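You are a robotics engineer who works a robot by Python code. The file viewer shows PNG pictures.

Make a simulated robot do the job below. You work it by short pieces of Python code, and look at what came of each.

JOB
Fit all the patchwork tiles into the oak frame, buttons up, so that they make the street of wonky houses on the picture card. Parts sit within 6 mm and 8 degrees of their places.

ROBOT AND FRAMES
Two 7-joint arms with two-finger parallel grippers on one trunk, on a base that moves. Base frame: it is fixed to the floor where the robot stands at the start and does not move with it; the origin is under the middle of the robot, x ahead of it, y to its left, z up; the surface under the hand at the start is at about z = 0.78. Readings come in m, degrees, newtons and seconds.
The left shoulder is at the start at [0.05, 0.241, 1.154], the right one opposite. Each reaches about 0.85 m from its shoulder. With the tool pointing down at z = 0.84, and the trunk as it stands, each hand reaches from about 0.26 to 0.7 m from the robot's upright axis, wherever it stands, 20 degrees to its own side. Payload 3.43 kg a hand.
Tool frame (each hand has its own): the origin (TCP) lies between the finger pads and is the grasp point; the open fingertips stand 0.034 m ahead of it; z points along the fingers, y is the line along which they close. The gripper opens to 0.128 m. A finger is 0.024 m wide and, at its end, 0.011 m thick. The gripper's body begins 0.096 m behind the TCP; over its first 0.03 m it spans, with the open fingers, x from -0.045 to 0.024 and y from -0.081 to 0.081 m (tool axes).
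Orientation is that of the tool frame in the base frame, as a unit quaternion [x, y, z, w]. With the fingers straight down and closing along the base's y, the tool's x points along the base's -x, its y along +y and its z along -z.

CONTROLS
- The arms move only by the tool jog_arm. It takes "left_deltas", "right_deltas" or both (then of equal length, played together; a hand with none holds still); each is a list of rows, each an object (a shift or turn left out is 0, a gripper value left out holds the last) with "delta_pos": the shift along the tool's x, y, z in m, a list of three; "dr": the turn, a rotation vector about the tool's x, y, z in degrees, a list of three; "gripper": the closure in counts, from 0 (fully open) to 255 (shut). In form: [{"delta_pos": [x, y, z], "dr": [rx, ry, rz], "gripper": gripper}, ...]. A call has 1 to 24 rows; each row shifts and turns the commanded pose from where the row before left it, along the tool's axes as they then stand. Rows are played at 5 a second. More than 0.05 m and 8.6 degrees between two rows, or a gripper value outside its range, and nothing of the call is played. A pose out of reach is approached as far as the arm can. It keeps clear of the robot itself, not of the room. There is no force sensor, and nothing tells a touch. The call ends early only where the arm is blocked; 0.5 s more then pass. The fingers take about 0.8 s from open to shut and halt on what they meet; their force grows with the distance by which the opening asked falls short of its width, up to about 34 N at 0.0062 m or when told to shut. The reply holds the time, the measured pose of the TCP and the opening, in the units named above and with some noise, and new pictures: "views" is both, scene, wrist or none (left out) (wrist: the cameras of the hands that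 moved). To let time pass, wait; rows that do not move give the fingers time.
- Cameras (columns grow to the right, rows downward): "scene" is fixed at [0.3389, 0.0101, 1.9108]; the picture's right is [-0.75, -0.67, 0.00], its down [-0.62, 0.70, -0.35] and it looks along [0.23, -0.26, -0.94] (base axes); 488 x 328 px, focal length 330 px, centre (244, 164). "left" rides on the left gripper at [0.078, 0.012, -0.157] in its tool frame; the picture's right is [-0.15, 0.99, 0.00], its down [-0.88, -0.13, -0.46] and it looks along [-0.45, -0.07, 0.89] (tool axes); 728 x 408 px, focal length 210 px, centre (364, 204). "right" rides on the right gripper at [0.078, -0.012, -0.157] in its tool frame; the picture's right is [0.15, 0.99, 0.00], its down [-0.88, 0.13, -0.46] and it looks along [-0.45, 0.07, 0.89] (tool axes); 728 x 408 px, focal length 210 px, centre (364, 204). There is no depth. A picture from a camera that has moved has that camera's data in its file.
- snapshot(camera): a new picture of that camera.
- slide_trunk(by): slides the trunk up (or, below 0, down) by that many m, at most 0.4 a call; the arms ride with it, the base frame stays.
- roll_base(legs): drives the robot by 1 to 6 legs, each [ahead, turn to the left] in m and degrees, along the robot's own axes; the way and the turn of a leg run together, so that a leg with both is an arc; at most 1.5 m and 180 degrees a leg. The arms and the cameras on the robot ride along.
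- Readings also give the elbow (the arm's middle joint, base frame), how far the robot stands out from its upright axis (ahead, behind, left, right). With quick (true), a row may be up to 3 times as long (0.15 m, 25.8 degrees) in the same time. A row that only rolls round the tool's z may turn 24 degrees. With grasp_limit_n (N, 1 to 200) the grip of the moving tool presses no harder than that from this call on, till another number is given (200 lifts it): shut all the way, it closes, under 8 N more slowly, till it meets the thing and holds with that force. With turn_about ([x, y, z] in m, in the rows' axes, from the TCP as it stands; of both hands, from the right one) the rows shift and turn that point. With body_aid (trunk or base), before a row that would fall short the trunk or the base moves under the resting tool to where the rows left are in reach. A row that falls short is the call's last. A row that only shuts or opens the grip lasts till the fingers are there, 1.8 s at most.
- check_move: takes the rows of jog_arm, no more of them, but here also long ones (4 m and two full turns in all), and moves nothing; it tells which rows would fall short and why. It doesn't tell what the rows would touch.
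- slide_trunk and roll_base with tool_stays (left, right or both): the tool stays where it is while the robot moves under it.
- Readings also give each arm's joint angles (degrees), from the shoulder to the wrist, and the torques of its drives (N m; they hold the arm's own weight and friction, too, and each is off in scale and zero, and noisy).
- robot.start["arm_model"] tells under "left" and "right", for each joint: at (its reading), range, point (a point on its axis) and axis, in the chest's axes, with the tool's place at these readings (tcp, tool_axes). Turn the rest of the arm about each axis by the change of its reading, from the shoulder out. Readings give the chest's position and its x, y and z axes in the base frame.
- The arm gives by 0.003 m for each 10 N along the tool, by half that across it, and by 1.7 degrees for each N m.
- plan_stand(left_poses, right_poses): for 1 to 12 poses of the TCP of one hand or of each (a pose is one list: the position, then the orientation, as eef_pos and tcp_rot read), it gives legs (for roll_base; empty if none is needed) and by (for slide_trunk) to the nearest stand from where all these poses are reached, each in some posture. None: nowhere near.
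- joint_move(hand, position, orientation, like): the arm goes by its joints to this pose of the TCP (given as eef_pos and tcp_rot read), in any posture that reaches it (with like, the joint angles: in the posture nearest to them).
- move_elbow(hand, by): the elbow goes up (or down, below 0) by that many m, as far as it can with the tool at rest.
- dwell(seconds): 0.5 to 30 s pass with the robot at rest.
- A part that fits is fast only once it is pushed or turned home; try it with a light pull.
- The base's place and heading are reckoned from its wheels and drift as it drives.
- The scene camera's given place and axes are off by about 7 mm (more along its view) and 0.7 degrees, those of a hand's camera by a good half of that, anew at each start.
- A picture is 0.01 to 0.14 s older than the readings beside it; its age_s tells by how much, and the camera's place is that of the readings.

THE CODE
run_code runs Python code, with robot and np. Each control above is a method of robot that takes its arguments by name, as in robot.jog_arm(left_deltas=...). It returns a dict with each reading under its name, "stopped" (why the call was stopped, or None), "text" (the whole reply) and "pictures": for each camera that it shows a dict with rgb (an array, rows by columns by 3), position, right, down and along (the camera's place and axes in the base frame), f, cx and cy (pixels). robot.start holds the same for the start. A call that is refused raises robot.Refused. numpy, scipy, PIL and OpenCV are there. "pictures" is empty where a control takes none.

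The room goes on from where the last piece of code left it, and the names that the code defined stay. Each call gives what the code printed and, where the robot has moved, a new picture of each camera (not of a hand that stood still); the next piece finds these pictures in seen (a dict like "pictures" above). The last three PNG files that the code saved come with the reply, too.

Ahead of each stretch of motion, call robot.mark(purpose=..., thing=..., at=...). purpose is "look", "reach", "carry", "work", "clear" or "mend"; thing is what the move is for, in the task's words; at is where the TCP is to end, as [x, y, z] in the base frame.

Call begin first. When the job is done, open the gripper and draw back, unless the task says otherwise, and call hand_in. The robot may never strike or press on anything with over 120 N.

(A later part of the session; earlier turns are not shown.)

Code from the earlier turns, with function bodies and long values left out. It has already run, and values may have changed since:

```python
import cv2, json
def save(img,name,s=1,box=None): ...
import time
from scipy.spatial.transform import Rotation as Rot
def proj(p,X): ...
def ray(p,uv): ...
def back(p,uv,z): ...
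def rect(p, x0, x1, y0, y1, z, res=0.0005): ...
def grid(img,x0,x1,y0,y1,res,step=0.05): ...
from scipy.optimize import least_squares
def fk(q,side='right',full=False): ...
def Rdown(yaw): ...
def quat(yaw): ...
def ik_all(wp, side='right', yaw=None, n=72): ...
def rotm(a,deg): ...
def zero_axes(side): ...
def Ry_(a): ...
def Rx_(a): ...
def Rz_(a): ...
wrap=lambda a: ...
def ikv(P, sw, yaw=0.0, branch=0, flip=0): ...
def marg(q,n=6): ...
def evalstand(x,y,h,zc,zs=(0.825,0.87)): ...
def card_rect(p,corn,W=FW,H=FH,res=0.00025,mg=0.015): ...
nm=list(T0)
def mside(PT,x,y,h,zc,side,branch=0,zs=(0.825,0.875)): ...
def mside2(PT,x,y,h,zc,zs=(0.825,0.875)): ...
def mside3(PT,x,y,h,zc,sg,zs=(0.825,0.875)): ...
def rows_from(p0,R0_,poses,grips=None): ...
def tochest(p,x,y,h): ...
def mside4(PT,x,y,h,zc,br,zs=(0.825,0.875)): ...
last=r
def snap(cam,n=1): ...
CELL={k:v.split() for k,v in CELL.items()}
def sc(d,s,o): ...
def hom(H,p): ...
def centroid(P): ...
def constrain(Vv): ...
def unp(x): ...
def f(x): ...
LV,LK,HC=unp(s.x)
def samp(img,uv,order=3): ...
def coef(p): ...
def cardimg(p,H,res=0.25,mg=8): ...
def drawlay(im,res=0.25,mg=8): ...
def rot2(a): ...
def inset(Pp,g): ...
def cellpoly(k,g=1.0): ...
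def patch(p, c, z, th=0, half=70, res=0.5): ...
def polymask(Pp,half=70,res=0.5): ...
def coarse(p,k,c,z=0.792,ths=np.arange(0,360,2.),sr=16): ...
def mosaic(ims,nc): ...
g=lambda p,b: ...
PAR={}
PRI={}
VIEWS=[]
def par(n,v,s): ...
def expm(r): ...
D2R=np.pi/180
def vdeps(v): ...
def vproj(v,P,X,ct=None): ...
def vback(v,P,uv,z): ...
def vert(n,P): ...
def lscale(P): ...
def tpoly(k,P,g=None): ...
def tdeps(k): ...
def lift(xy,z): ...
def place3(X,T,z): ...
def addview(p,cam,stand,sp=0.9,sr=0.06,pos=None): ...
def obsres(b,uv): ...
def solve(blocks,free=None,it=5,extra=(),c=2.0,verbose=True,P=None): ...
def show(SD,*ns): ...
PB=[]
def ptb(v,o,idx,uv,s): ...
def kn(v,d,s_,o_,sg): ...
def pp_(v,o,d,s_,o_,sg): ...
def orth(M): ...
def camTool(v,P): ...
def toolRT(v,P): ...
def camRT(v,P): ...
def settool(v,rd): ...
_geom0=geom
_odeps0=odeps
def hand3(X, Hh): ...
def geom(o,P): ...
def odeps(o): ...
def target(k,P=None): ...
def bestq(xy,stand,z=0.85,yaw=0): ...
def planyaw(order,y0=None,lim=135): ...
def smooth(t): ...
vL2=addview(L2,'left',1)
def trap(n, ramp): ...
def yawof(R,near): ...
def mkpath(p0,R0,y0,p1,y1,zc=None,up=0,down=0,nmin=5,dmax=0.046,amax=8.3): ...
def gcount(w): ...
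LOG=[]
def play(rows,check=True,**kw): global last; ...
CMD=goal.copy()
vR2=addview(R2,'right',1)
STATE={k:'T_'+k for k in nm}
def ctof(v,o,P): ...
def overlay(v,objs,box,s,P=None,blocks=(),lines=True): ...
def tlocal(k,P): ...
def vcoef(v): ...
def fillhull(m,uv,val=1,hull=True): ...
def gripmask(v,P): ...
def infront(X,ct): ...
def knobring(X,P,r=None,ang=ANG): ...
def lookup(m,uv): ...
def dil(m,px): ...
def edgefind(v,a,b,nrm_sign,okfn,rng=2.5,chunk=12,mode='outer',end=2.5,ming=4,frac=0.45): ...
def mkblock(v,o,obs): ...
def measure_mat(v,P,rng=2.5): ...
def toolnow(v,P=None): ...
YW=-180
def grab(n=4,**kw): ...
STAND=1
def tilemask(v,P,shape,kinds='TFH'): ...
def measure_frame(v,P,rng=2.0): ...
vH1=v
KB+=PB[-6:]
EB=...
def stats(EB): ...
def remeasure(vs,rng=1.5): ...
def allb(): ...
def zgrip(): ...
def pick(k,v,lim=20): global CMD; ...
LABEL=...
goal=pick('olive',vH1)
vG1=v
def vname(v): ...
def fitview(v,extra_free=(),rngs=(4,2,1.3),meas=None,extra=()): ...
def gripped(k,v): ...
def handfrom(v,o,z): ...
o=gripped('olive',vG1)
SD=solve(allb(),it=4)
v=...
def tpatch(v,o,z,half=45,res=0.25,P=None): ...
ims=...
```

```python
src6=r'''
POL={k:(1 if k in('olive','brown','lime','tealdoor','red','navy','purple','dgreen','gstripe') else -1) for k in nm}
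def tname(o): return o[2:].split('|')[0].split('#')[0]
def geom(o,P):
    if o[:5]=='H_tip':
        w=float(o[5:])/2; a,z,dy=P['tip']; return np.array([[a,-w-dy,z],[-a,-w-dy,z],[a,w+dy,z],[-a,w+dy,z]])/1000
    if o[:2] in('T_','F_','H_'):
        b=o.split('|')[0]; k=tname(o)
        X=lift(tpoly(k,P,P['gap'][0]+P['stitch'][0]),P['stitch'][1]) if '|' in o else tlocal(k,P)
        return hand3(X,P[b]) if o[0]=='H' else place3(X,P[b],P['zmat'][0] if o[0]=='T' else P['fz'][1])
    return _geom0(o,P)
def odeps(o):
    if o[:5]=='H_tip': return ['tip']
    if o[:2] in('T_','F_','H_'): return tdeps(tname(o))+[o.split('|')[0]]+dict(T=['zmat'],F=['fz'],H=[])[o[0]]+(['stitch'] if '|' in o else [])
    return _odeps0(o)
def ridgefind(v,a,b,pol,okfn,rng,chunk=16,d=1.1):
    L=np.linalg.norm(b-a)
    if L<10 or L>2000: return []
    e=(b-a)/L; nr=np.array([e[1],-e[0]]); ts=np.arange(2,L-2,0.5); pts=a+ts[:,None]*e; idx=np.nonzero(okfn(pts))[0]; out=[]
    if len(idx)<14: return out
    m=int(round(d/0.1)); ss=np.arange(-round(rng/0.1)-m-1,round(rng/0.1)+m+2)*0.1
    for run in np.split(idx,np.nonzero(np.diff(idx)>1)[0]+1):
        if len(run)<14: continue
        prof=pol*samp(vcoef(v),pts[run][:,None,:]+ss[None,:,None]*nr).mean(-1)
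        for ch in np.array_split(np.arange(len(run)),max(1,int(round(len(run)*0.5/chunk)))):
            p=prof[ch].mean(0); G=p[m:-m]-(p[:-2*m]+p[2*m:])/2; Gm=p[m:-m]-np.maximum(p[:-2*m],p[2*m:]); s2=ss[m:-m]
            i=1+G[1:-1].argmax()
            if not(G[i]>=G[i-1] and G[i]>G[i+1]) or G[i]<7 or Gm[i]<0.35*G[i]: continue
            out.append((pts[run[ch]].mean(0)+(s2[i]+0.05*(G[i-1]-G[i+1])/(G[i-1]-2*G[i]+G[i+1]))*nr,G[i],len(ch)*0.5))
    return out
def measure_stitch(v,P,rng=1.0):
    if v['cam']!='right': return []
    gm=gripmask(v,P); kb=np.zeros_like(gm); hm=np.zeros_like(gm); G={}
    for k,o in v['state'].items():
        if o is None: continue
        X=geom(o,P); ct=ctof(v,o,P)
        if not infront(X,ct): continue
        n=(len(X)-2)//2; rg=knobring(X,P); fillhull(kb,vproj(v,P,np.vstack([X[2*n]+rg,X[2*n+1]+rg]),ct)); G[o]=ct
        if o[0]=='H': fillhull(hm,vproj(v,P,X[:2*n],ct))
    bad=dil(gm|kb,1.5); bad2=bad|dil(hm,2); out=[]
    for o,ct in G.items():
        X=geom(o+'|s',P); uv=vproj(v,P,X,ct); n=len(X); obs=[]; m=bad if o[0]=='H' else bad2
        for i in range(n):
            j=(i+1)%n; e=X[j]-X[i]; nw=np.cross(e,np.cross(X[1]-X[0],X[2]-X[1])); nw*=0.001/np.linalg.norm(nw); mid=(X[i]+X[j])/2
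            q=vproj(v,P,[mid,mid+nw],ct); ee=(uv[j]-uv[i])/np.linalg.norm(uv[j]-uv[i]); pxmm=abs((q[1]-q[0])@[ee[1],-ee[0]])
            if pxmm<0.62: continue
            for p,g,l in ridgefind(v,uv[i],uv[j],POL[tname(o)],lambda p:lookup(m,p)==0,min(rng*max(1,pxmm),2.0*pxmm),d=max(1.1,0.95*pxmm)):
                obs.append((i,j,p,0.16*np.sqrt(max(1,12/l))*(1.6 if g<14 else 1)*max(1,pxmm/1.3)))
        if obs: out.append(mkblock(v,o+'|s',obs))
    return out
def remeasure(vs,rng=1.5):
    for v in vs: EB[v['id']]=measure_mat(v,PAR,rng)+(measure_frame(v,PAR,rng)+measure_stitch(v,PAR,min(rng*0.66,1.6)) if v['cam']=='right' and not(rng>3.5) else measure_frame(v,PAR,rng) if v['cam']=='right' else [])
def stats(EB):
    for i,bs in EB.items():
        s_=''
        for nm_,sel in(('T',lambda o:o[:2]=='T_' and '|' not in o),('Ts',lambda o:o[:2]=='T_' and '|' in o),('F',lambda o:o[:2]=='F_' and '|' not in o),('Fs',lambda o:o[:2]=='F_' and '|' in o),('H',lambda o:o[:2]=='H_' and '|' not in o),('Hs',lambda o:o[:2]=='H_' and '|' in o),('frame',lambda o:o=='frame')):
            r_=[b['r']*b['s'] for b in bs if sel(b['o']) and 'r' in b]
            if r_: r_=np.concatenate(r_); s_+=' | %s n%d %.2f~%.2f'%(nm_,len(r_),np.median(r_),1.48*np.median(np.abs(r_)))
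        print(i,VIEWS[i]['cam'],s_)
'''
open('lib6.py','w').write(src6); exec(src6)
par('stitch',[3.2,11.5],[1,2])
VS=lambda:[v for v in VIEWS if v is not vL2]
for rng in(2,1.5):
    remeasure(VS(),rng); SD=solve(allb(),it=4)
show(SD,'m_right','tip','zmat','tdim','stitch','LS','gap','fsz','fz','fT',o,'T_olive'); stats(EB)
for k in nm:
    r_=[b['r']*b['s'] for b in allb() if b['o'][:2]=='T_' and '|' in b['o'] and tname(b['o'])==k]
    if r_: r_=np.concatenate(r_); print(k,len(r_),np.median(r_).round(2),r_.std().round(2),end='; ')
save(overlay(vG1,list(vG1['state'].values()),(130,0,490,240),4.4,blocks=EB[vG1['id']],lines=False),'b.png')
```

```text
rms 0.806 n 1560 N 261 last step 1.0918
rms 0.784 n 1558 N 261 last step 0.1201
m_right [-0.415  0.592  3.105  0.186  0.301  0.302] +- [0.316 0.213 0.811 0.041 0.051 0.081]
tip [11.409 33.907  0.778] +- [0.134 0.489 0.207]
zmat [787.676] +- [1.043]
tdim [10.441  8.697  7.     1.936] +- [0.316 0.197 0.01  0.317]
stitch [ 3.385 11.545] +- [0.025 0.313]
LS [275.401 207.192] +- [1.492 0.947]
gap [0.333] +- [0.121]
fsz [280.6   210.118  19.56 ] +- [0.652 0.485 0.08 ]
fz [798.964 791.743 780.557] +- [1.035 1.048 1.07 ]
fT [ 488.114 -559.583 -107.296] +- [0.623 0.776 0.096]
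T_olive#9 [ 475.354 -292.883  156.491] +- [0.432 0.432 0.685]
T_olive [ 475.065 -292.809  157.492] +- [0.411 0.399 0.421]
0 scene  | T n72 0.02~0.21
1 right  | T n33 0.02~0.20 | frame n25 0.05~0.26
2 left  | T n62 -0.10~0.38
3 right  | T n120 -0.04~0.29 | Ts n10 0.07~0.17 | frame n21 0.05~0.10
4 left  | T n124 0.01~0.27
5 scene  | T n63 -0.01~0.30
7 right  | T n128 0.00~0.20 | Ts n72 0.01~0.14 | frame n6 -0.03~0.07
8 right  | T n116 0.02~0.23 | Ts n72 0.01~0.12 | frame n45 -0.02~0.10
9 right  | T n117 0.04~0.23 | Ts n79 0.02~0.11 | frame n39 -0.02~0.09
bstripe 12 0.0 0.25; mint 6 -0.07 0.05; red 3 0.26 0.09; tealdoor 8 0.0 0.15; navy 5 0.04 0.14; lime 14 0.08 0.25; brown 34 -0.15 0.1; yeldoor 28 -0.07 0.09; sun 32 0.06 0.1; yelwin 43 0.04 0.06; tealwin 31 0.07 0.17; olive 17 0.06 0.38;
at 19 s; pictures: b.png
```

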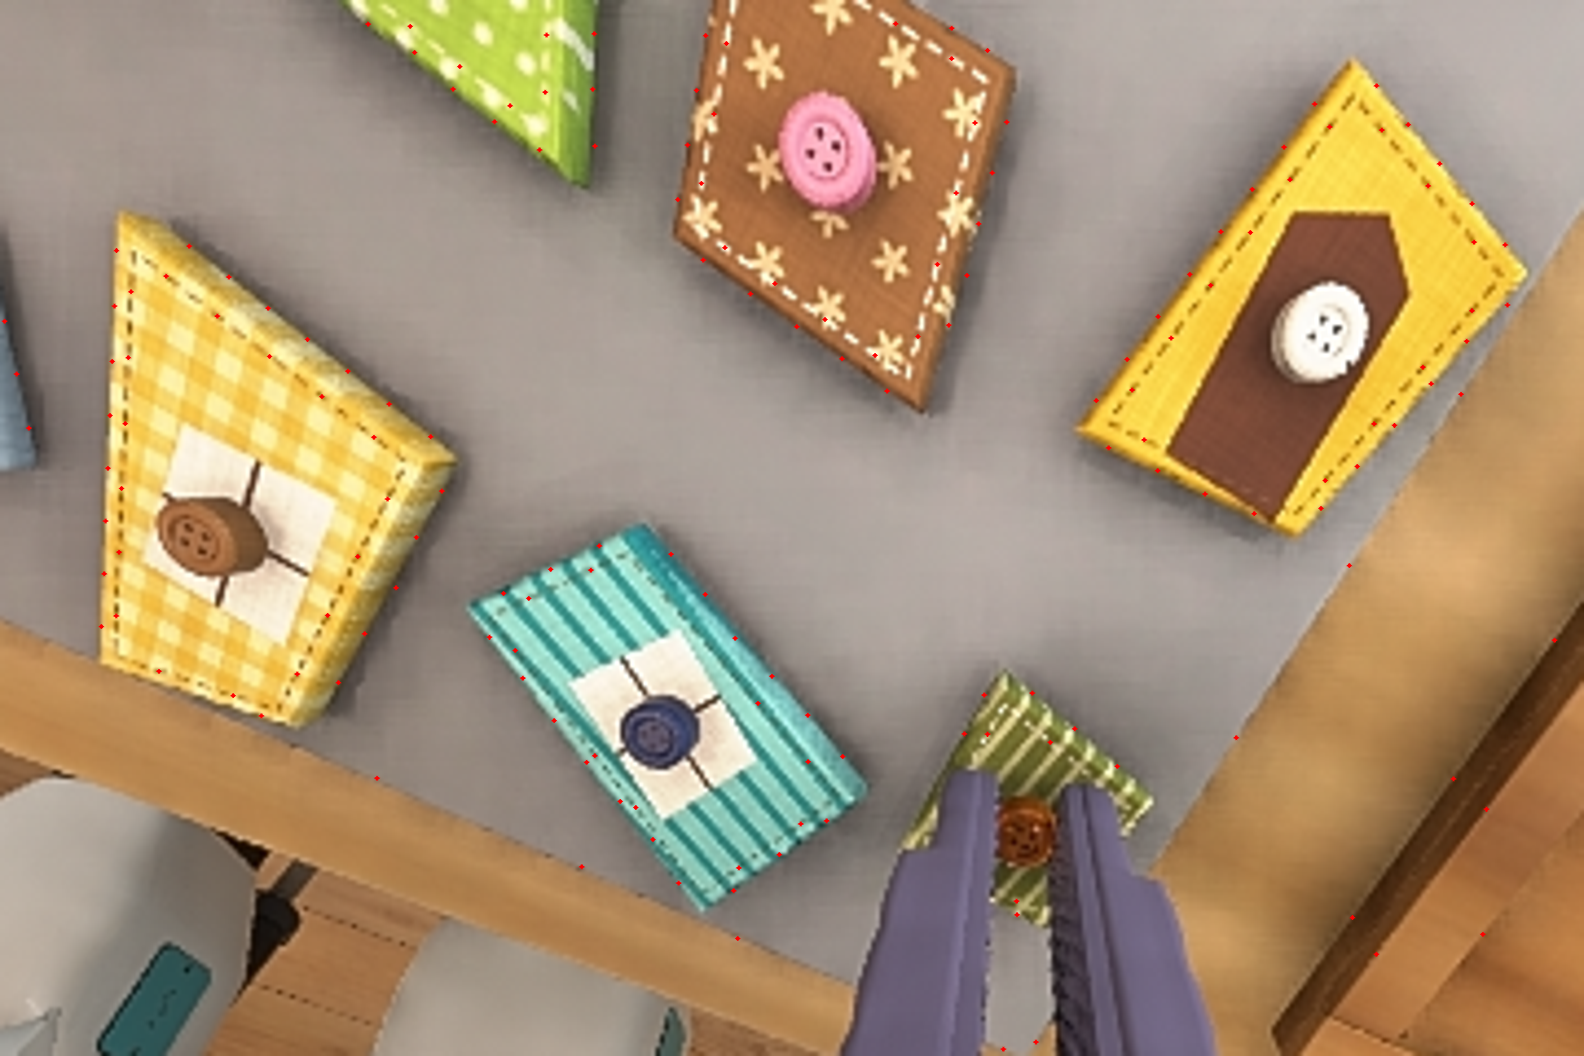

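```python
src7=r'''
def build_adj():
    E=[(k,i,LV[c[i]],LV[c[(i+1)%len(c)]]) for k,c in CELL.items() for i in range(len(c))]; adj=[]
    Wl=[('wall',i,np.array(a,float),np.array(b,float)) for i,(a,b) in enumerate((((288,0),(0,0)),((288,216),(288,0)),((0,216),(288,216)),((0,0),(0,216))))]
    for n1,(k,i,a,b) in enumerate(E):
        L=np.linalg.norm(b-a); e=(b-a)/L; nr=np.array([e[1],-e[0]])
        for k2,j,c,d in E[n1+1:]+Wl:
            if k2==k or abs((c-a)@nr)>0.5 or abs((d-a)@nr)>0.5: continue
            t0,t1=max(0,min((c-a)@e,(d-a)@e)),min(L,max((c-a)@e,(d-a)@e))
            if t1-t0>5: adj.append((k,i,(t0+1.5)/L,(t1-1.5)/L,k2,j))
    return adj
ADJ=build_adj()
def gaps(poses,polys,wh):
    W={k:polys[k]@rot2(poses[k][2]).T+poses[k][:2] for k in poses}; w,h=wh/2; out=[]
    for k,i,t0,t1,k2,j in ADJ:
        if k not in W or (k2!='wall' and k2 not in W): out.append([np.nan]*2); continue
        a,b=W[k][i],W[k][(i+1)%len(W[k])]; p=np.array([a+(b-a)*t0,a+(b-a)*t1])
        if k2=='wall': out.append([p[:,1]+h,w-p[:,0],h-p[:,1],p[:,0]+w][j])
        else:
            c,d=W[k2][j],W[k2][(j+1)%len(W[k2])]; e=(d-c)/np.linalg.norm(d-c); out.append((p-c)@[e[1],-e[0]])
    return np.array(out)
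def toframe(T): f=PAR['fT']; return np.array([*(rot2(-f[2])@(T[:2]-f[:2])),float(wrap(T[2]-f[2]))])
def fromframe(T): f=PAR['fT']; return np.array([*(rot2(f[2])@T[:2]+f[:2]),T[2]+f[2]])
def nominal(k): return np.array([*((PAR['K_'+k]/[288,216]-0.5)*(PAR['fsz'][:2]-1.4)),0])
def targets():
    polys={k:tpoly(k,PAR) for k in nm}; wh=PAR['fsz'][:2]
    fixed={k:toframe(PAR[o]) for k,o in STATE.items() if o and o[0]=='F'}; fr=[k for k in nm if k not in fixed]
    x0=np.ravel([nominal(k) for k in fr])
    def f(x):
        g=gaps({**fixed,**dict(zip(fr,x.reshape(-1,3)))},polys,wh).ravel(); return np.r_[np.exp(-(g-1.4)/0.9),(x-x0)*0.15]
    s=least_squares(f,x0); ps={**fixed,**dict(zip(fr,s.x.reshape(-1,3)))}
    return ps,gaps(ps,polys,wh)
def gapreport(k,ps):
    g=gaps(ps,{q:tpoly(q,PAR) for q in ps},PAR['fsz'][:2])
    return ', '.join('%s%s %.1f/%.1f'%((a[4] if a[0]==k else a[0]),'' if a[4]!='wall' else str(a[5]),*x) for a,x in zip(ADJ,g) if k in(a[0],a[4]) and not np.isnan(x[0]))
def toolfor(Hh,T,z,yaw_near):
    # tool pose that holds the tile (in-hand pose Hh) level at T, underside at z
    Rr=np.diag([-1.,1,-1])@expm(np.array([Hh[4],Hh[5],0])*D2R*TILTK)@expm(np.array([0,0,Hh[3]*D2R]))
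    R=expm(np.array([0,0,T[2]*D2R]))@Rr.T; return (np.array([T[0],T[1],z])-R@Hh[:3])/1000,R
TILTK=0.0
def tilenow(v,Hh):
    t,R=toolnow(v); X=hand3(np.array([[0,0,0],[0,0,10.],[10.,0,0]]),Hh)@R.T+t; X*=1000; e=X[2]-X[0]
    return np.array([*((X[0]+X[1])/2)[:2],np.degrees(np.arctan2(e[1],e[0]))]),X[0][2],np.degrees((X[1]-X[0])[:2]/10)
'''
open('lib7.py','w').write(src7); exec(src7)
t=time.time(); TG,G_=targets(); print(len(ADJ),time.time()-t,np.percentile(G_,[0,10,50,90,100]).round(2))
print({k:np.round(TG[k]-nominal(k),2).tolist() for k in nm}); print(gapreport('olive',TG))
def carry_plan(k,v,o,ynear,hover=15.0,**kw):
    Hh=handfrom(v,o,PAR['zmat'][0]); T=fromframe(TG[k]); g,Rg=toolfor(Hh,T,PAR['fz'][1]+hover,ynear); y1=yawof(Rg,ynear)
    pc,Rc=toolnow(v); ps_=mkpath(pc,Rc,yawof(Rc,YW),g,y1,zc=pc[2]+0.045,up=2,down=1,**kw)
    return Hh,g,y1,rows_from(pc,Rc,ps_)
Hh,goal,y1,rows=carry_plan('olive',vG1,o,-85); print(Hh,goal,y1,len(rows)); print(np.round([r_['delta_pos']+r_['dr'] for r_ in rows],4)); print(robot.check_move(right_deltas=rows)['text'])
```

```text
47 0.8282692432403564 [0.98 1.08 1.29 1.44 1.88]
{'cloud': [0.11, 0.26, -0.01], 'purple': [-0.27, 0.5, -0.02], 'bstripe': [-0.07, 0.29, -0.03], 'mint': [-0.11, 0.17, -0.01], 'red': [0.07, 0.54, 0.0], 'pinkwin': [0.06, 0.36, -0.03], 'white': [-0.23, -0.02, -0.09], 'tealdoor': [0.11, 0.27, -0.01], 'dgreen': [-0.05, 0.05, -0.01], 'navy': [0.17, 0.58, -0.02], 'lime': [-0.06, 0.26, -0.02], 'brown': [-0.03, 0.06, -0.02], 'yeldoor': [-0.07, 0.27, -0.05], 'gstripe': [-0.02, 0.05, -0.0], 'pinkdoor': [0.07, 0.3, -0.03], 'sun': [0.17, -0.01, 0.06], 'yelwin': [-0.06, 0.38, -0.04], 'tealwin': [0.12, 0.35, -0.0], 'olive': [-0.05, 0.09, -0.0]}
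mint 1.3/1.3, wall0 1.3/1.3, wall1 1.4/1.4, tealwin 1.4/1.4
[  0.0264   0.1156  48.944  -23.676    0.3613   0.1547] [ 0.3737 -0.6475  0.8557] -83.6223158475774 17
[[-0.     -0.0001 -0.0093 -0.      0.     -0.    ]
 [-0.     -0.0001 -0.0132  0.      0.      0.    ]
 [-0.0015  0.0049 -0.0132 -0.0051  0.0021 -2.4298]
 [-0.0049  0.0143 -0.0094 -0.0154  0.0049 -6.3612]
 [-0.0101  0.0217 -0.0001 -0.0251  0.0046 -7.8629]
 [-0.0167  0.0259 -0.0001 -0.0328  0.0015 -7.8629]
 [-0.023   0.0268 -0.0001 -0.0375 -0.0035 -7.8629]
 [-0.0278  0.0245 -0.0001 -0.0385 -0.009  -7.8629]
 [-0.0309  0.0205 -0.0001 -0.0369 -0.0142 -7.8629]
 [-0.0334  0.0161 -0.0001 -0.0346 -0.0191 -7.8629]
 [-0.0353  0.0113 -0.0001 -0.0317 -0.0236 -7.8629]
 [-0.0348  0.0061 -0.0001 -0.0268 -0.0264 -7.8629]
 [-0.0308  0.0011 -0.     -0.02   -0.026  -7.8629]
 [-0.0238 -0.0024  0.0043 -0.0126 -0.0221 -7.8629]
 [-0.0147 -0.0036  0.0086 -0.0062 -0.0149 -6.3612]
 [-0.0049 -0.0018  0.0086 -0.0017 -0.0052 -2.4298]
 [ 0.      0.      0.0043  0.      0.      0.    ]]
every row is in reach
at 19 s; pictures: scene
```

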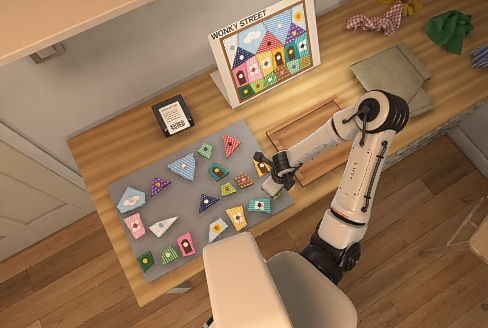

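```python
src8=r'''
def integrate(rows):
    global CP,CR
    for r_ in rows:
        CP=CP+CR@np.array(r_.get('delta_pos',[0,0,0])); CR=CR@Rot.from_rotvec(r_.get('dr',[0,0,0]),degrees=True).as_matrix()
_play=play
def go(rows,**kw):
    r=_play(rows,**kw); integrate(rows); return r
def grab(n=4,**kw):
    p=snap('right',n); v=addview(p,'right',STAND,sp=0.6,sr=0.06); settool(v,last); v['state']=dict(STATE); v['cp']=CP.copy(); v['cr']=CR.copy(); v.update(kw); return v
def track(v):
    t,R=toolnow(v); e=Rot.from_matrix(R@v['cr'].T).as_rotvec(degrees=True)
    print('view',v['id'],'actual-cmd mm',np.round((t-v['cp'])*1000,2),'deg',np.round(e,2),'fk-actual',np.round((v['tp_fk']-t)*1000,2))
def measure_out(v,P,rng=1.5):
    # outlines of held and placed tiles where they stand against bare wood
    if v['cam']!='right': return []
    gm=dil(gripmask(v,P),1.5); G={}; kb=np.zeros_like(gm); ms={}
    for k,o in v['state'].items():
        if o is None or o[0]=='T': continue
        X=geom(o,P); ct=ctof(v,o,P)
        if not infront(X,ct): continue
        n=(len(X)-2)//2; rg=knobring(X,P); fillhull(kb,vproj(v,P,np.vstack([X[2*n]+rg,X[2*n+1]+rg]),ct)); uv=vproj(v,P,X,ct); G[o]=(X,uv,ct)
        m=np.zeros_like(gm); fillhull(m,uv[:2*n]); ms[o]=m
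    if not G: return []
    tot=sum(ms.values()); fm=np.zeros_like(gm); ct0=camRT(v,P); Xf=geom('frame',P)
    # bare floor: inside both the rim's top edge and the floor's edge
    def clipped(Q):
        q=np.array([Q[i]*(1-t)+Q[(i+1)%4]*t for i in range(4) for t in np.linspace(0,1,20)]); q=q[(q-ct0[0])@ct0[1][:,2]>0.03]; m=np.zeros_like(gm)
        if len(q)>3: fillhull(m,vproj(v,P,q,ct0))
        return m
    floor=clipped(Xf[:4])&clipped(Xf[8:12]); rim=clipped(Xf[4:8])&(1-clipped(Xf[:4])); kb=dil(kb,1.5); out=[]
    for o,(X,uv,ct) in G.items():
        n=(len(X)-2)//2; oth=dil(((tot-ms[o])>0).astype(np.uint8),1.0); obs=[]; cen=uv[:n].mean(0)
        for i in range(n):
            j=(i+1)%n; vis=np.cross(X[n+j]-X[n+i],X[i]-X[n+i])@(ct[0]-X[i])>0
            ia,ib=(n+i,n+j) if vis else (i,j); e=uv[ib]-uv[ia]; sg=np.sign(np.array([e[1],-e[0]])@(uv[ia]-cen))
            wall=abs((e[0]*(uv[i]-uv[n+i])[1]-e[1]*(uv[i]-uv[n+i])[0]))/np.linalg.norm(e)
            def okfn(p,nr):
                ok=(lookup(gm,p)==0)&(lookup(kb,p)==0)&(lookup(oth,p)==0)&(lookup(oth,p+2.5*nr)==0)
                bg=(lookup(floor,p-1*nr)==1)&(lookup(floor,p+2.5*nr)==1)
                if o[0]=='H' or not vis: bg|=(lookup(rim,p-1*nr)==1)&(lookup(rim,p+2.5*nr)==1)
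                return ok&bg
            for p,g,l in edgefind(v,uv[ia],uv[ib],sg,okfn,rng,ming=8):
                obs.append((ia,ib,p,0.25*np.sqrt(max(1,8/l))*(1.5 if vis and wall<2.5 else 1)*(1.6 if g<16 else 1)))
        if obs: out.append(mkblock(v,o,obs))
    return out
def remeasure(vs,rng=1.5):
    for v in vs:
        b=measure_mat(v,PAR,rng)
        if v['cam']=='right':
            b+=measure_frame(v,PAR,rng)
            if rng<3.5: b+=measure_stitch(v,PAR,min(rng*0.66,1.6))+measure_out(v,PAR,rng)
        EB[v['id']]=b
'''
open('lib8.py','w').write(src8); exec(src8)
# placed tiles get their own base height in the fit
par('zfl',[PAR['fz'][1]-0.8],1.2)
s6=src6.replace("else P['fz'][1])","else P['zfl'][0])").replace("F=['fz']","F=['zfl']"); exec(s6); exec(src8.replace("_play=play\n",""))
CP=np.array([475.6,-292.9,836.3])/1000; CR=Rdown(-179.82)
def carry(k,v,o,ynear,hover=15.0,**kw):
    global YW
    Hh=handfrom(v,o,PAR['zmat'][0]); T=fromframe(TG[k]); g,Rg=toolfor(Hh,T,PAR['zfl'][0]+hover,ynear); y1=yawof(Rg,ynear)
    ps_=mkpath(CP,CR,yawof(CR,YW),g,y1,zc=CP[2]+0.045,up=2,down=1,**kw); rows=rows_from(CP,CR,ps_)
    print('in hand',np.round(Hh,2),'goal',g,'yaw',round(y1,2),'rows',len(rows))
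    robot.mark(purpose='carry',thing=LABEL[k],at=[g[0],g[1],g[2]-hover/1000])
    go(rows,**({'quick':True} if kw.get('amax',8)>8.6 else {})); YW=y1
    ho='H_%s#%d'%(k,v['id']); par(ho,Hh,[0.3,0.3,0.25,0.7,0.3,0.3]); STATE[k]=ho
    w=grab(goal=g); return w
vP=carry('olive',vG1,o,-85)
save(overlay(vP,[o_ for o_ in vP['state'].values()]+['frame'],(260,90,460,240),7),'b.png')
```

```text
in hand [  0.03   0.12  48.94 -23.68   0.36   0.15] goal [ 0.3737 -0.6475  0.8549] yaw -83.62 rows 17
t 22.5 stopped None eef [0.3735, -0.6471, 0.856] w 0.0131 q [34.8, 114.5, -77.4, 81.8, -59.3, 56.8, -136.3] elbow [0.1878, -0.4713, 1.2487] chest [0.2017, 0.0598, 1.155]
at 23 s; pictures: scene, right, b.png
```

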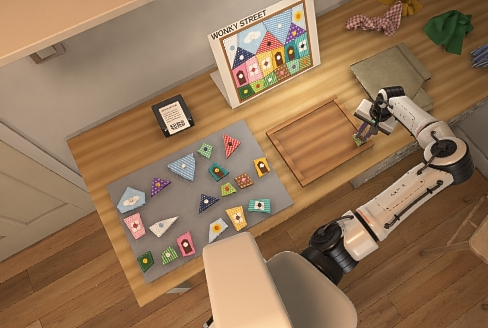

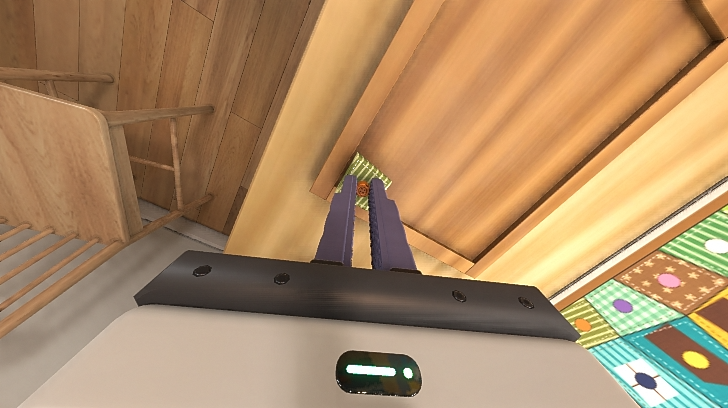

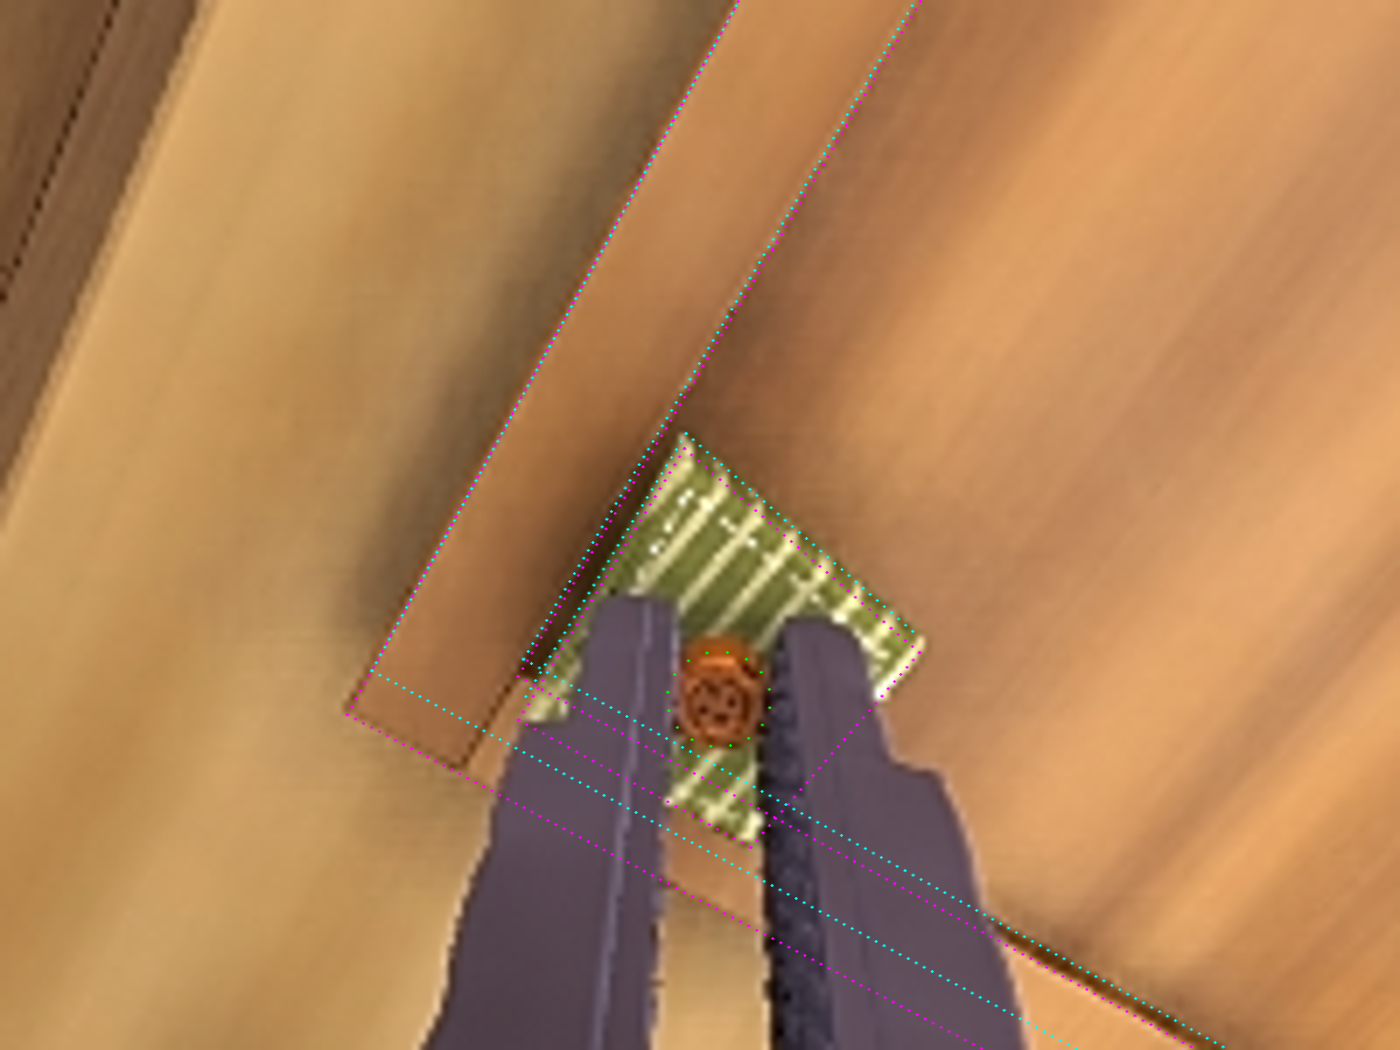

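```python
EX=[]
def linkhand(ho,v,o,zname,sg=(0.15,0.1,0.15,0.3,0.25,0.25)):
    def f(P):
        d=P[ho]-handfrom(v,o,P[zname][0]); d[3]=wrap(d[3]); return d/sg
    PRI[ho][1][:]=[3,3,3,8,3,3]; e=([ho,o,vname(v),zname,'st%d'%v['stand']],f); EX.append(e); return e
ho=STATE['olive']; e=linkhand(ho,vG1,o,'zmat')
fitview(vP,[ho],extra=[e])
SD=solve(allb(),it=4,extra=EX); remeasure([vP]); SD=solve(allb(),it=3,extra=EX)
show(SD,'m_right','tip','zmat','tdim','stitch','LS','gap','fsz','fz','fT',o,ho,vname(vP)); stats({vP['id']:EB[vP['id']]}); track(vP)
TG,G_=targets(); T,z,tl=tilenow(vP,PAR[ho]); print('now',toframe(T),z,tl,'target',TG['olive']); print(gapreport('olive',{**TG,'olive':toframe(T)}))
save(overlay(vP,[o_ for o_ in vP['state'].values()]+['frame'],(260,0,728,290),3.4,blocks=EB[vP['id']]),'b.png')
```

```text
10 right  | H n6 0.18~0.27 | Hs n3 -0.02~0.10 | frame n35 0.02~0.20
rms 0.777 n 1602 N 273 last step 0.0062
rms 0.778 n 1602 N 273 last step 0.0152
m_right [-0.393  0.657  3.183  0.174  0.283  0.31 ] +- [0.296 0.186 0.758 0.039 0.042 0.062]
tip [11.406 33.906  0.761] +- [0.132 0.484 0.196]
zmat [787.774] +- [0.938]
tdim [10.431  8.697  7.     1.93 ] +- [0.314 0.196 0.01  0.315]
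stitch [ 3.386 11.537] +- [0.025 0.31 ]
LS [275.337 207.15 ] +- [1.468 0.924]
gap [0.33] +- [0.121]
fsz [280.599 210.17   19.496] +- [0.457 0.331 0.065]
fz [799.14  791.913 780.703] +- [0.897 0.904 0.924]
fT [ 487.946 -559.461 -107.318] +- [0.39  0.493 0.072]
T_olive#9 [ 475.299 -292.801  156.142] +- [0.381 0.39  0.573]
H_olive#9 [ -0.093   0.036  48.965 -24.105   0.374   0.171] +- [0.357 0.274 0.877 0.582 0.243 0.242]
v10 [ 0.095 -0.045 -0.433 -0.03   0.038  0.016] +- [0.494 0.499 0.367 0.05  0.056 0.048]
10 right  | H n6 0.06~0.24 | Hs n3 -0.02~0.02 | frame n35 0.03~0.21
view 10 actual-cmd mm [ 0.51 -0.33  0.02] deg [ 0.24 -0.04 -0.18] fk-actual [-0.72  0.01  1.17]
now [118.1631 -82.2836  -0.5884] 805.9370262738405 [-0.3957 -0.451 ] target [117.9178 -83.0564  -0.0023]
mint 1.2/1.6, wall0 2.3/1.9, wall1 1.3/1.0, tealwin 0.8/0.4
at 23 s; pictures: b.png
```

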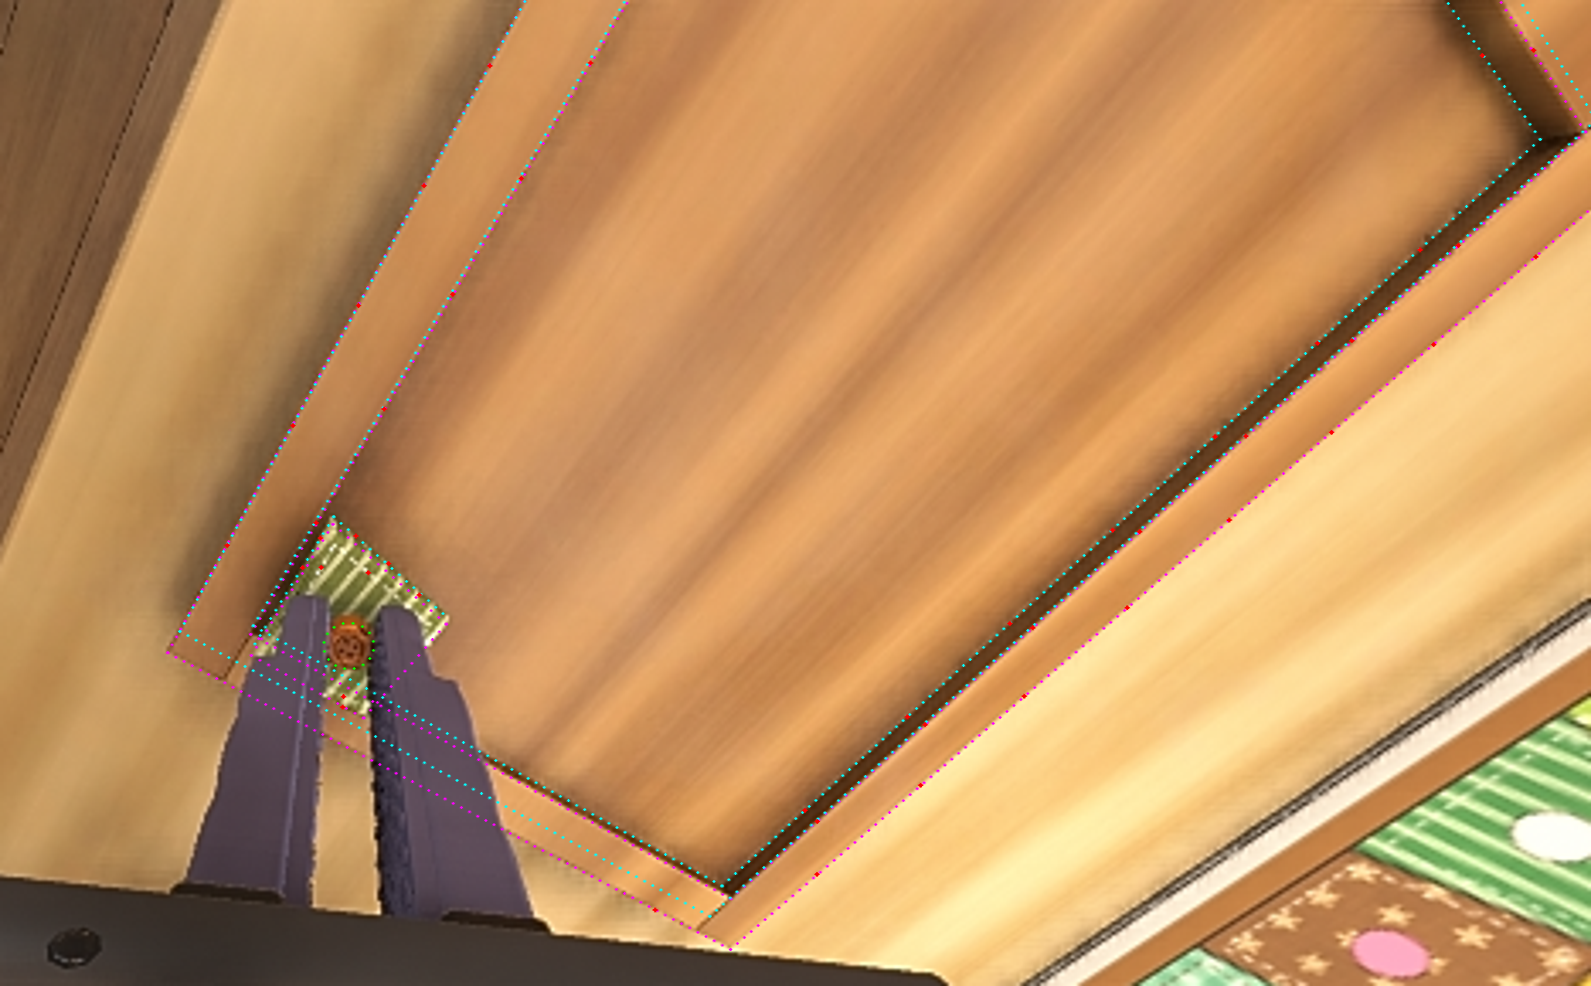

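```python
def lower(k,v,over=0.6,bias=(0,0)):
    global YW
    ho=STATE[k]; T,z,tl=tilenow(v,PAR[ho]); Tg=fromframe(TG[k]); d=np.r_[Tg[:2]-T[:2]+bias,PAR['zfl'][0]-over-z]/1000; dy=float(wrap(Tg[2]-T[2]))
    print('lower by mm',np.round(d*1000,2),'turn',round(dy,2),'tilt',np.round(tl,2))
    sl=[0.8,1,1,1,1]; sz=[0.08,0.27,0.6,0.88,1]
    ps_=[(CP+d*[a,a,b],expm(np.array([0,0,dy*a*D2R]))@CR) for a,b in zip(sl,sz)]
    robot.mark(purpose='carry',thing=LABEL[k],at=ps_[-1][0].tolist())
    go(rows_from(CP,CR,ps_)); YW+=dy
    w=grab(goal=ps_[-1][0]); return w
vD=lower('olive',vP)
fitview(vD); track(vD)
T,z,tl=tilenow(vD,PAR[ho]); print('now',toframe(T),z,tl,'target',TG['olive']); print(gapreport('olive',{**TG,'olive':toframe(T)}))
print(LOG[-2]['right_joint torques'],LOG[-1]['right_joint torques'])
save(overlay(vD,[o_ for o_ in vD['state'].values()]+['frame'],(280,110,440,230),9,blocks=EB[vD['id']]),'b.png')
```

```text
lower by mm [ -0.66   0.46 -15.59] turn 0.59 tilt [-0.4  -0.45]
t 23.9 stopped None eef [0.3725, -0.6466, 0.8402] w 0.0131 q [34.6, 113.0, -78.9, 81.5, -59.5, 54.8, -136.5] elbow [0.1911, -0.4746, 1.2414] chest [0.2016, 0.0601, 1.1551]
11 right  | H n3 0.19~0.95 | Hs n3 -0.03~0.05 | frame n34 -0.01~0.15
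view 11 actual-cmd mm [ 0.66 -0.47  0.9 ] deg [ 0.13  0.13 -0.27] fk-actual [-0.33  1.23  0.61]
now [118.126  -82.9698  -0.098 ] 791.2276525899035 [-0.2238 -0.3435] target [117.9178 -83.0564  -0.0023]
mint 1.5/1.6, wall0 1.4/1.3, wall1 1.2/1.1, tealwin 1.3/1.2
[1.18, 12.94, 4.11, -2.63, 0.09, -0.12, -0.06] [1.49, 11.69, 3.33, -2.59, 0.07, -0.01, -0.1]
at 24 s; pictures: scene, right, b.png
```

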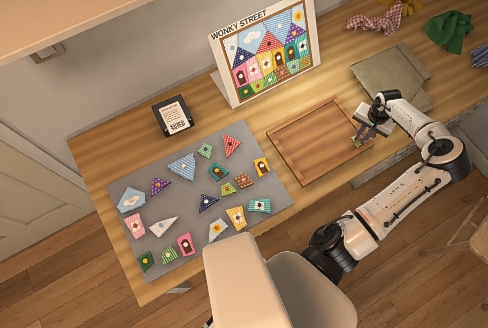

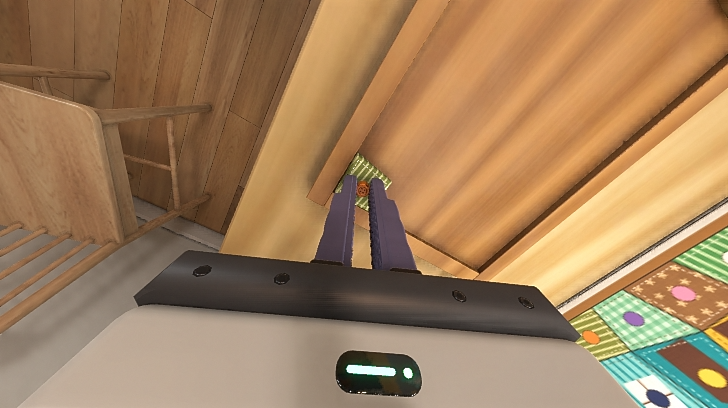

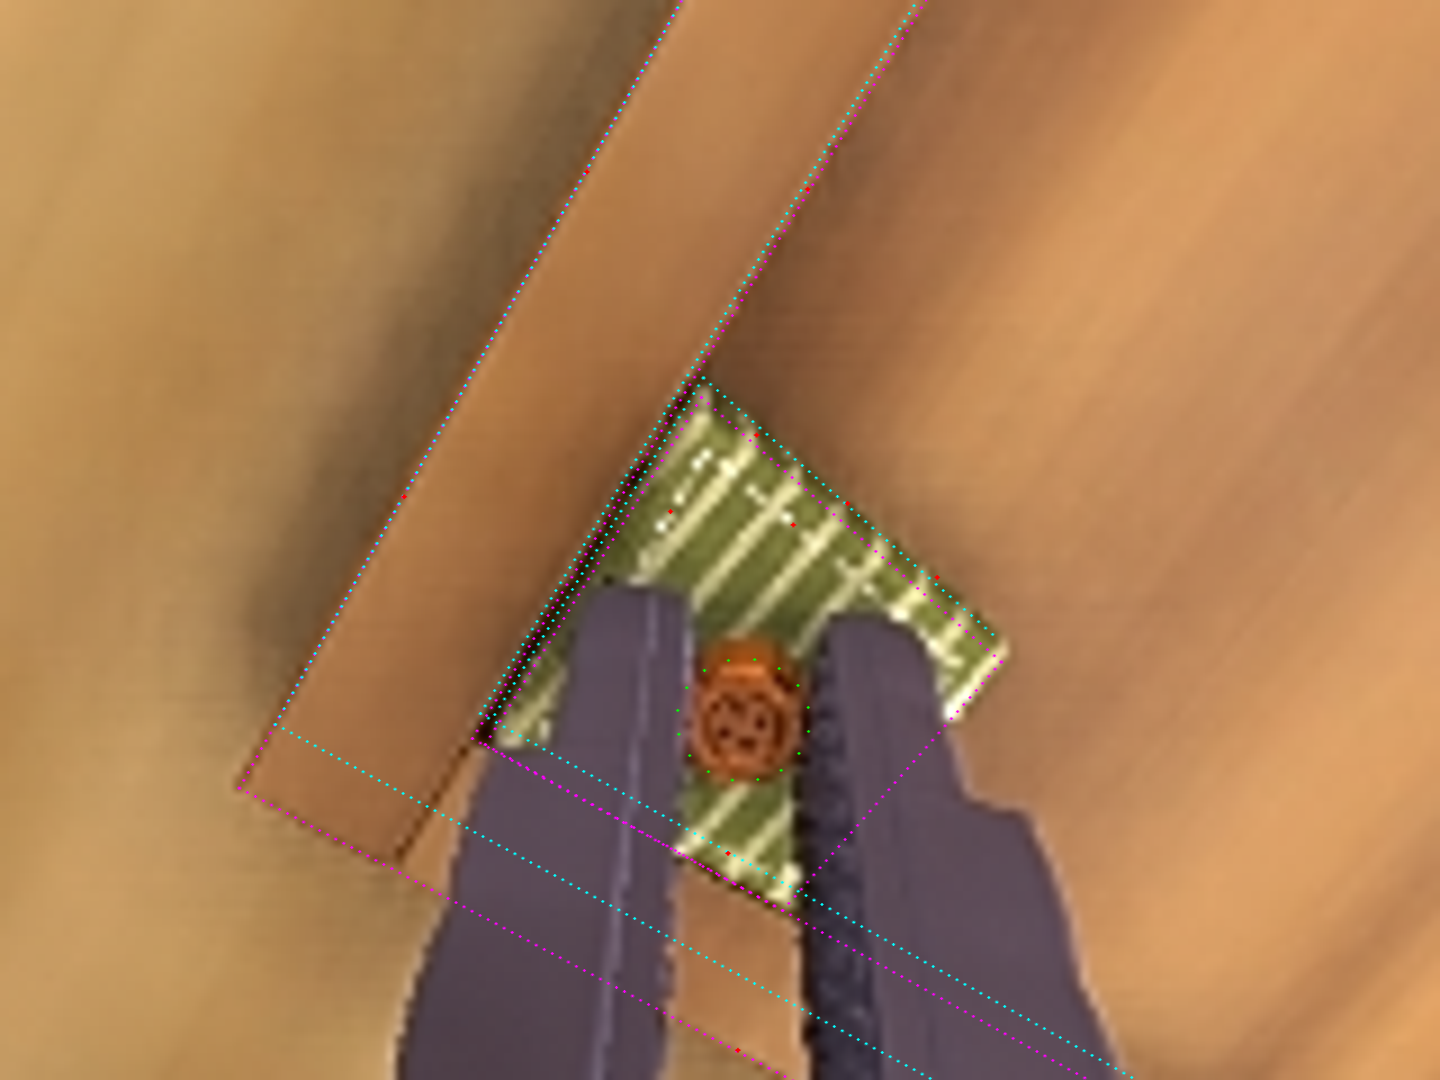

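```python
ORDER='olive mint tealwin tealdoor purple sun brown yeldoor bstripe red gstripe yelwin lime navy white pinkdoor dgreen pinkwin cloud'.split()
YAW=planyaw(ORDER[1:],y0=-84); print({k:np.round(v).tolist() for k,v in YAW.items()})
def released(k,v):
    ho=STATE[k]; T,z,tl=tilenow(v,PAR[ho]); fo='F_%s#%d'%(k,v['id']); par(fo,T,[3,3,6]); STATE[k]=fo
    def f(P):
        T,z,tl=tilenow(v,P[ho]); d=P[fo]-T; d[2]=wrap(d[2]); return np.r_[d/[0.2,0.2,0.35],(z-P['zfl'][0])/0.6]
    EX.append(([fo,ho,vname(v),'zfl','st%d'%v['stand']],f))
def reach_rows(k,yaw,**kw):
    g=np.array([*PAR[STATE[k]][:2]/1000,zgrip()+0.018])
    ps_=mkpath(CP,CR,yawof(CR,YW),g,yaw,zc=max(CP[2]+0.04,0.878),up=1,down=1,**kw); return g,rows_from(CP,CR,ps_)
def next_tile(kprev,vprev,k,yaw,**kw):
    global YW
    g,rows=reach_rows(k,yaw,**kw); c=robot.check_move(right_deltas=rows)['text']; print('rows',len(rows),c)
    if 'every row is in reach' not in c or len(rows)>23: raise RuntimeError(c)
    if kprev:
        robot.mark(purpose='clear',thing=LABEL[kprev],at=CP.tolist())
        go([{'gripper':200}],check=False); released(kprev,vprev)
    robot.mark(purpose='reach',thing=LABEL[k],at=[g[0],g[1],zgrip()])
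    go(rows,check=False,**({'quick':True} if kw.get('amax',8)>8.6 else {})); YW=yaw
    return grab(goal=g)
g,rows=reach_rows('mint',YAW['mint'][0]); print(np.round([r_['delta_pos']+r_['dr'] for r_ in rows],4)); print(robot.check_move(right_deltas=rows)['text'])
```

```text
{'mint': [-102.0, -226.0], 'tealwin': [-244.0, -117.0], 'tealdoor': [-135.0, -149.0], 'purple': [-167.0, -169.0], 'sun': [-187.0, -110.0], 'brown': [-128.0, -120.0], 'yeldoor': [-138.0, -133.0], 'bstripe': [-151.0, -149.0], 'red': [-167.0, -64.0], 'gstripe': [-65.0, -63.0], 'yelwin': [-64.0, -57.0], 'lime': [-30.0, -205.0], 'navy': [-178.0, -176.0], 'white': [-148.0, -257.0], 'pinkdoor': [-230.0, -224.0], 'dgreen': [-208.0, -122.0], 'pinkwin': [-106.0, -286.0], 'cloud': [-270.0, -84.0]}
[[ 0.      0.     -0.0117  0.      0.     -0.    ]
 [ 0.0046  0.0058 -0.0166  0.      0.      0.4099]
 [ 0.0135  0.0166 -0.0117  0.      0.      1.0731]
 [ 0.0213  0.0253  0.      0.      0.      1.3264]
 [ 0.0273  0.0309  0.      0.      0.      1.3264]
 [ 0.0306  0.0331  0.      0.      0.      1.3264]
 [ 0.0315  0.0326  0.      0.      0.      1.3264]
 [ 0.0323  0.0318  0.      0.      0.      1.3264]
 [ 0.033   0.0311  0.      0.      0.      1.3264]
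 [ 0.0337  0.0303  0.      0.      0.      1.3264]
 [ 0.0344  0.0295  0.      0.      0.      1.3264]
 [ 0.0351  0.0287  0.      0.      0.      1.3264]
 [ 0.0356  0.0277  0.      0.      0.      1.3264]
 [ 0.0331  0.0246  0.      0.      0.      1.3264]
 [ 0.027   0.0191  0.0043  0.      0.      1.3264]
 [ 0.0177  0.0119  0.0086  0.      0.      1.0731]
 [ 0.0062  0.004   0.0086  0.      0.      0.4099]
 [ 0.      0.      0.0043  0.      0.      0.    ]]
every row is in reach
at 24 s; pictures: scene
```

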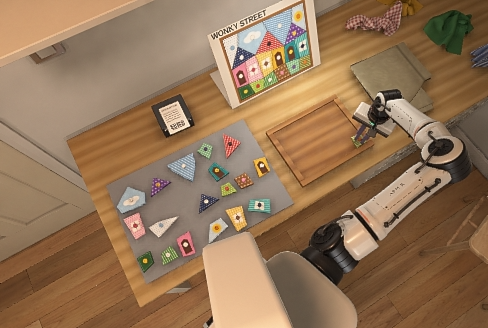

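```python
EX_extra=None
SD=solve(allb(),it=2,extra=EX)
vH=next_tile('olive',vD,'mint',YAW['mint'][0])
fitview(vH); track(vH)
save(overlay(vH,[o_ for o_ in vH['state'].values()]+['frame'],(0,0,728,290),2.2,blocks=EB[vH['id']]),'b.png')
```

```text
rms 0.772 n 1642 N 279 last step 0.0656
rows 18 every row is in reach
t 24.5 stopped None eef [0.3726, -0.647, 0.8392] w 0.0278 q [34.6, 113.0, -79.0, 81.4, -59.5, 54.7, -136.5] elbow [0.1925, -0.4747, 1.2411] chest [0.2016, 0.0598, 1.1549]
t 28.6 stopped None eef [0.7722, -0.2425, 0.8536] w 0.0278 q [63.1, 33.4, -51.6, 66.9, -119.7, 100.7, -55.5] elbow [0.4934, -0.3389, 1.0431] chest [0.2016, 0.0598, 1.1552]
12 right  | T n150 0.01~0.37 | Ts n94 0.02~0.12 | frame n3 -0.02~0.23
view 12 actual-cmd mm [ 0.9  -2.88 -0.03] deg [-0.01  0.24  0.02] fk-actual [0.5  0.65 0.86]
at 29 s; pictures: scene, right, b.png
```

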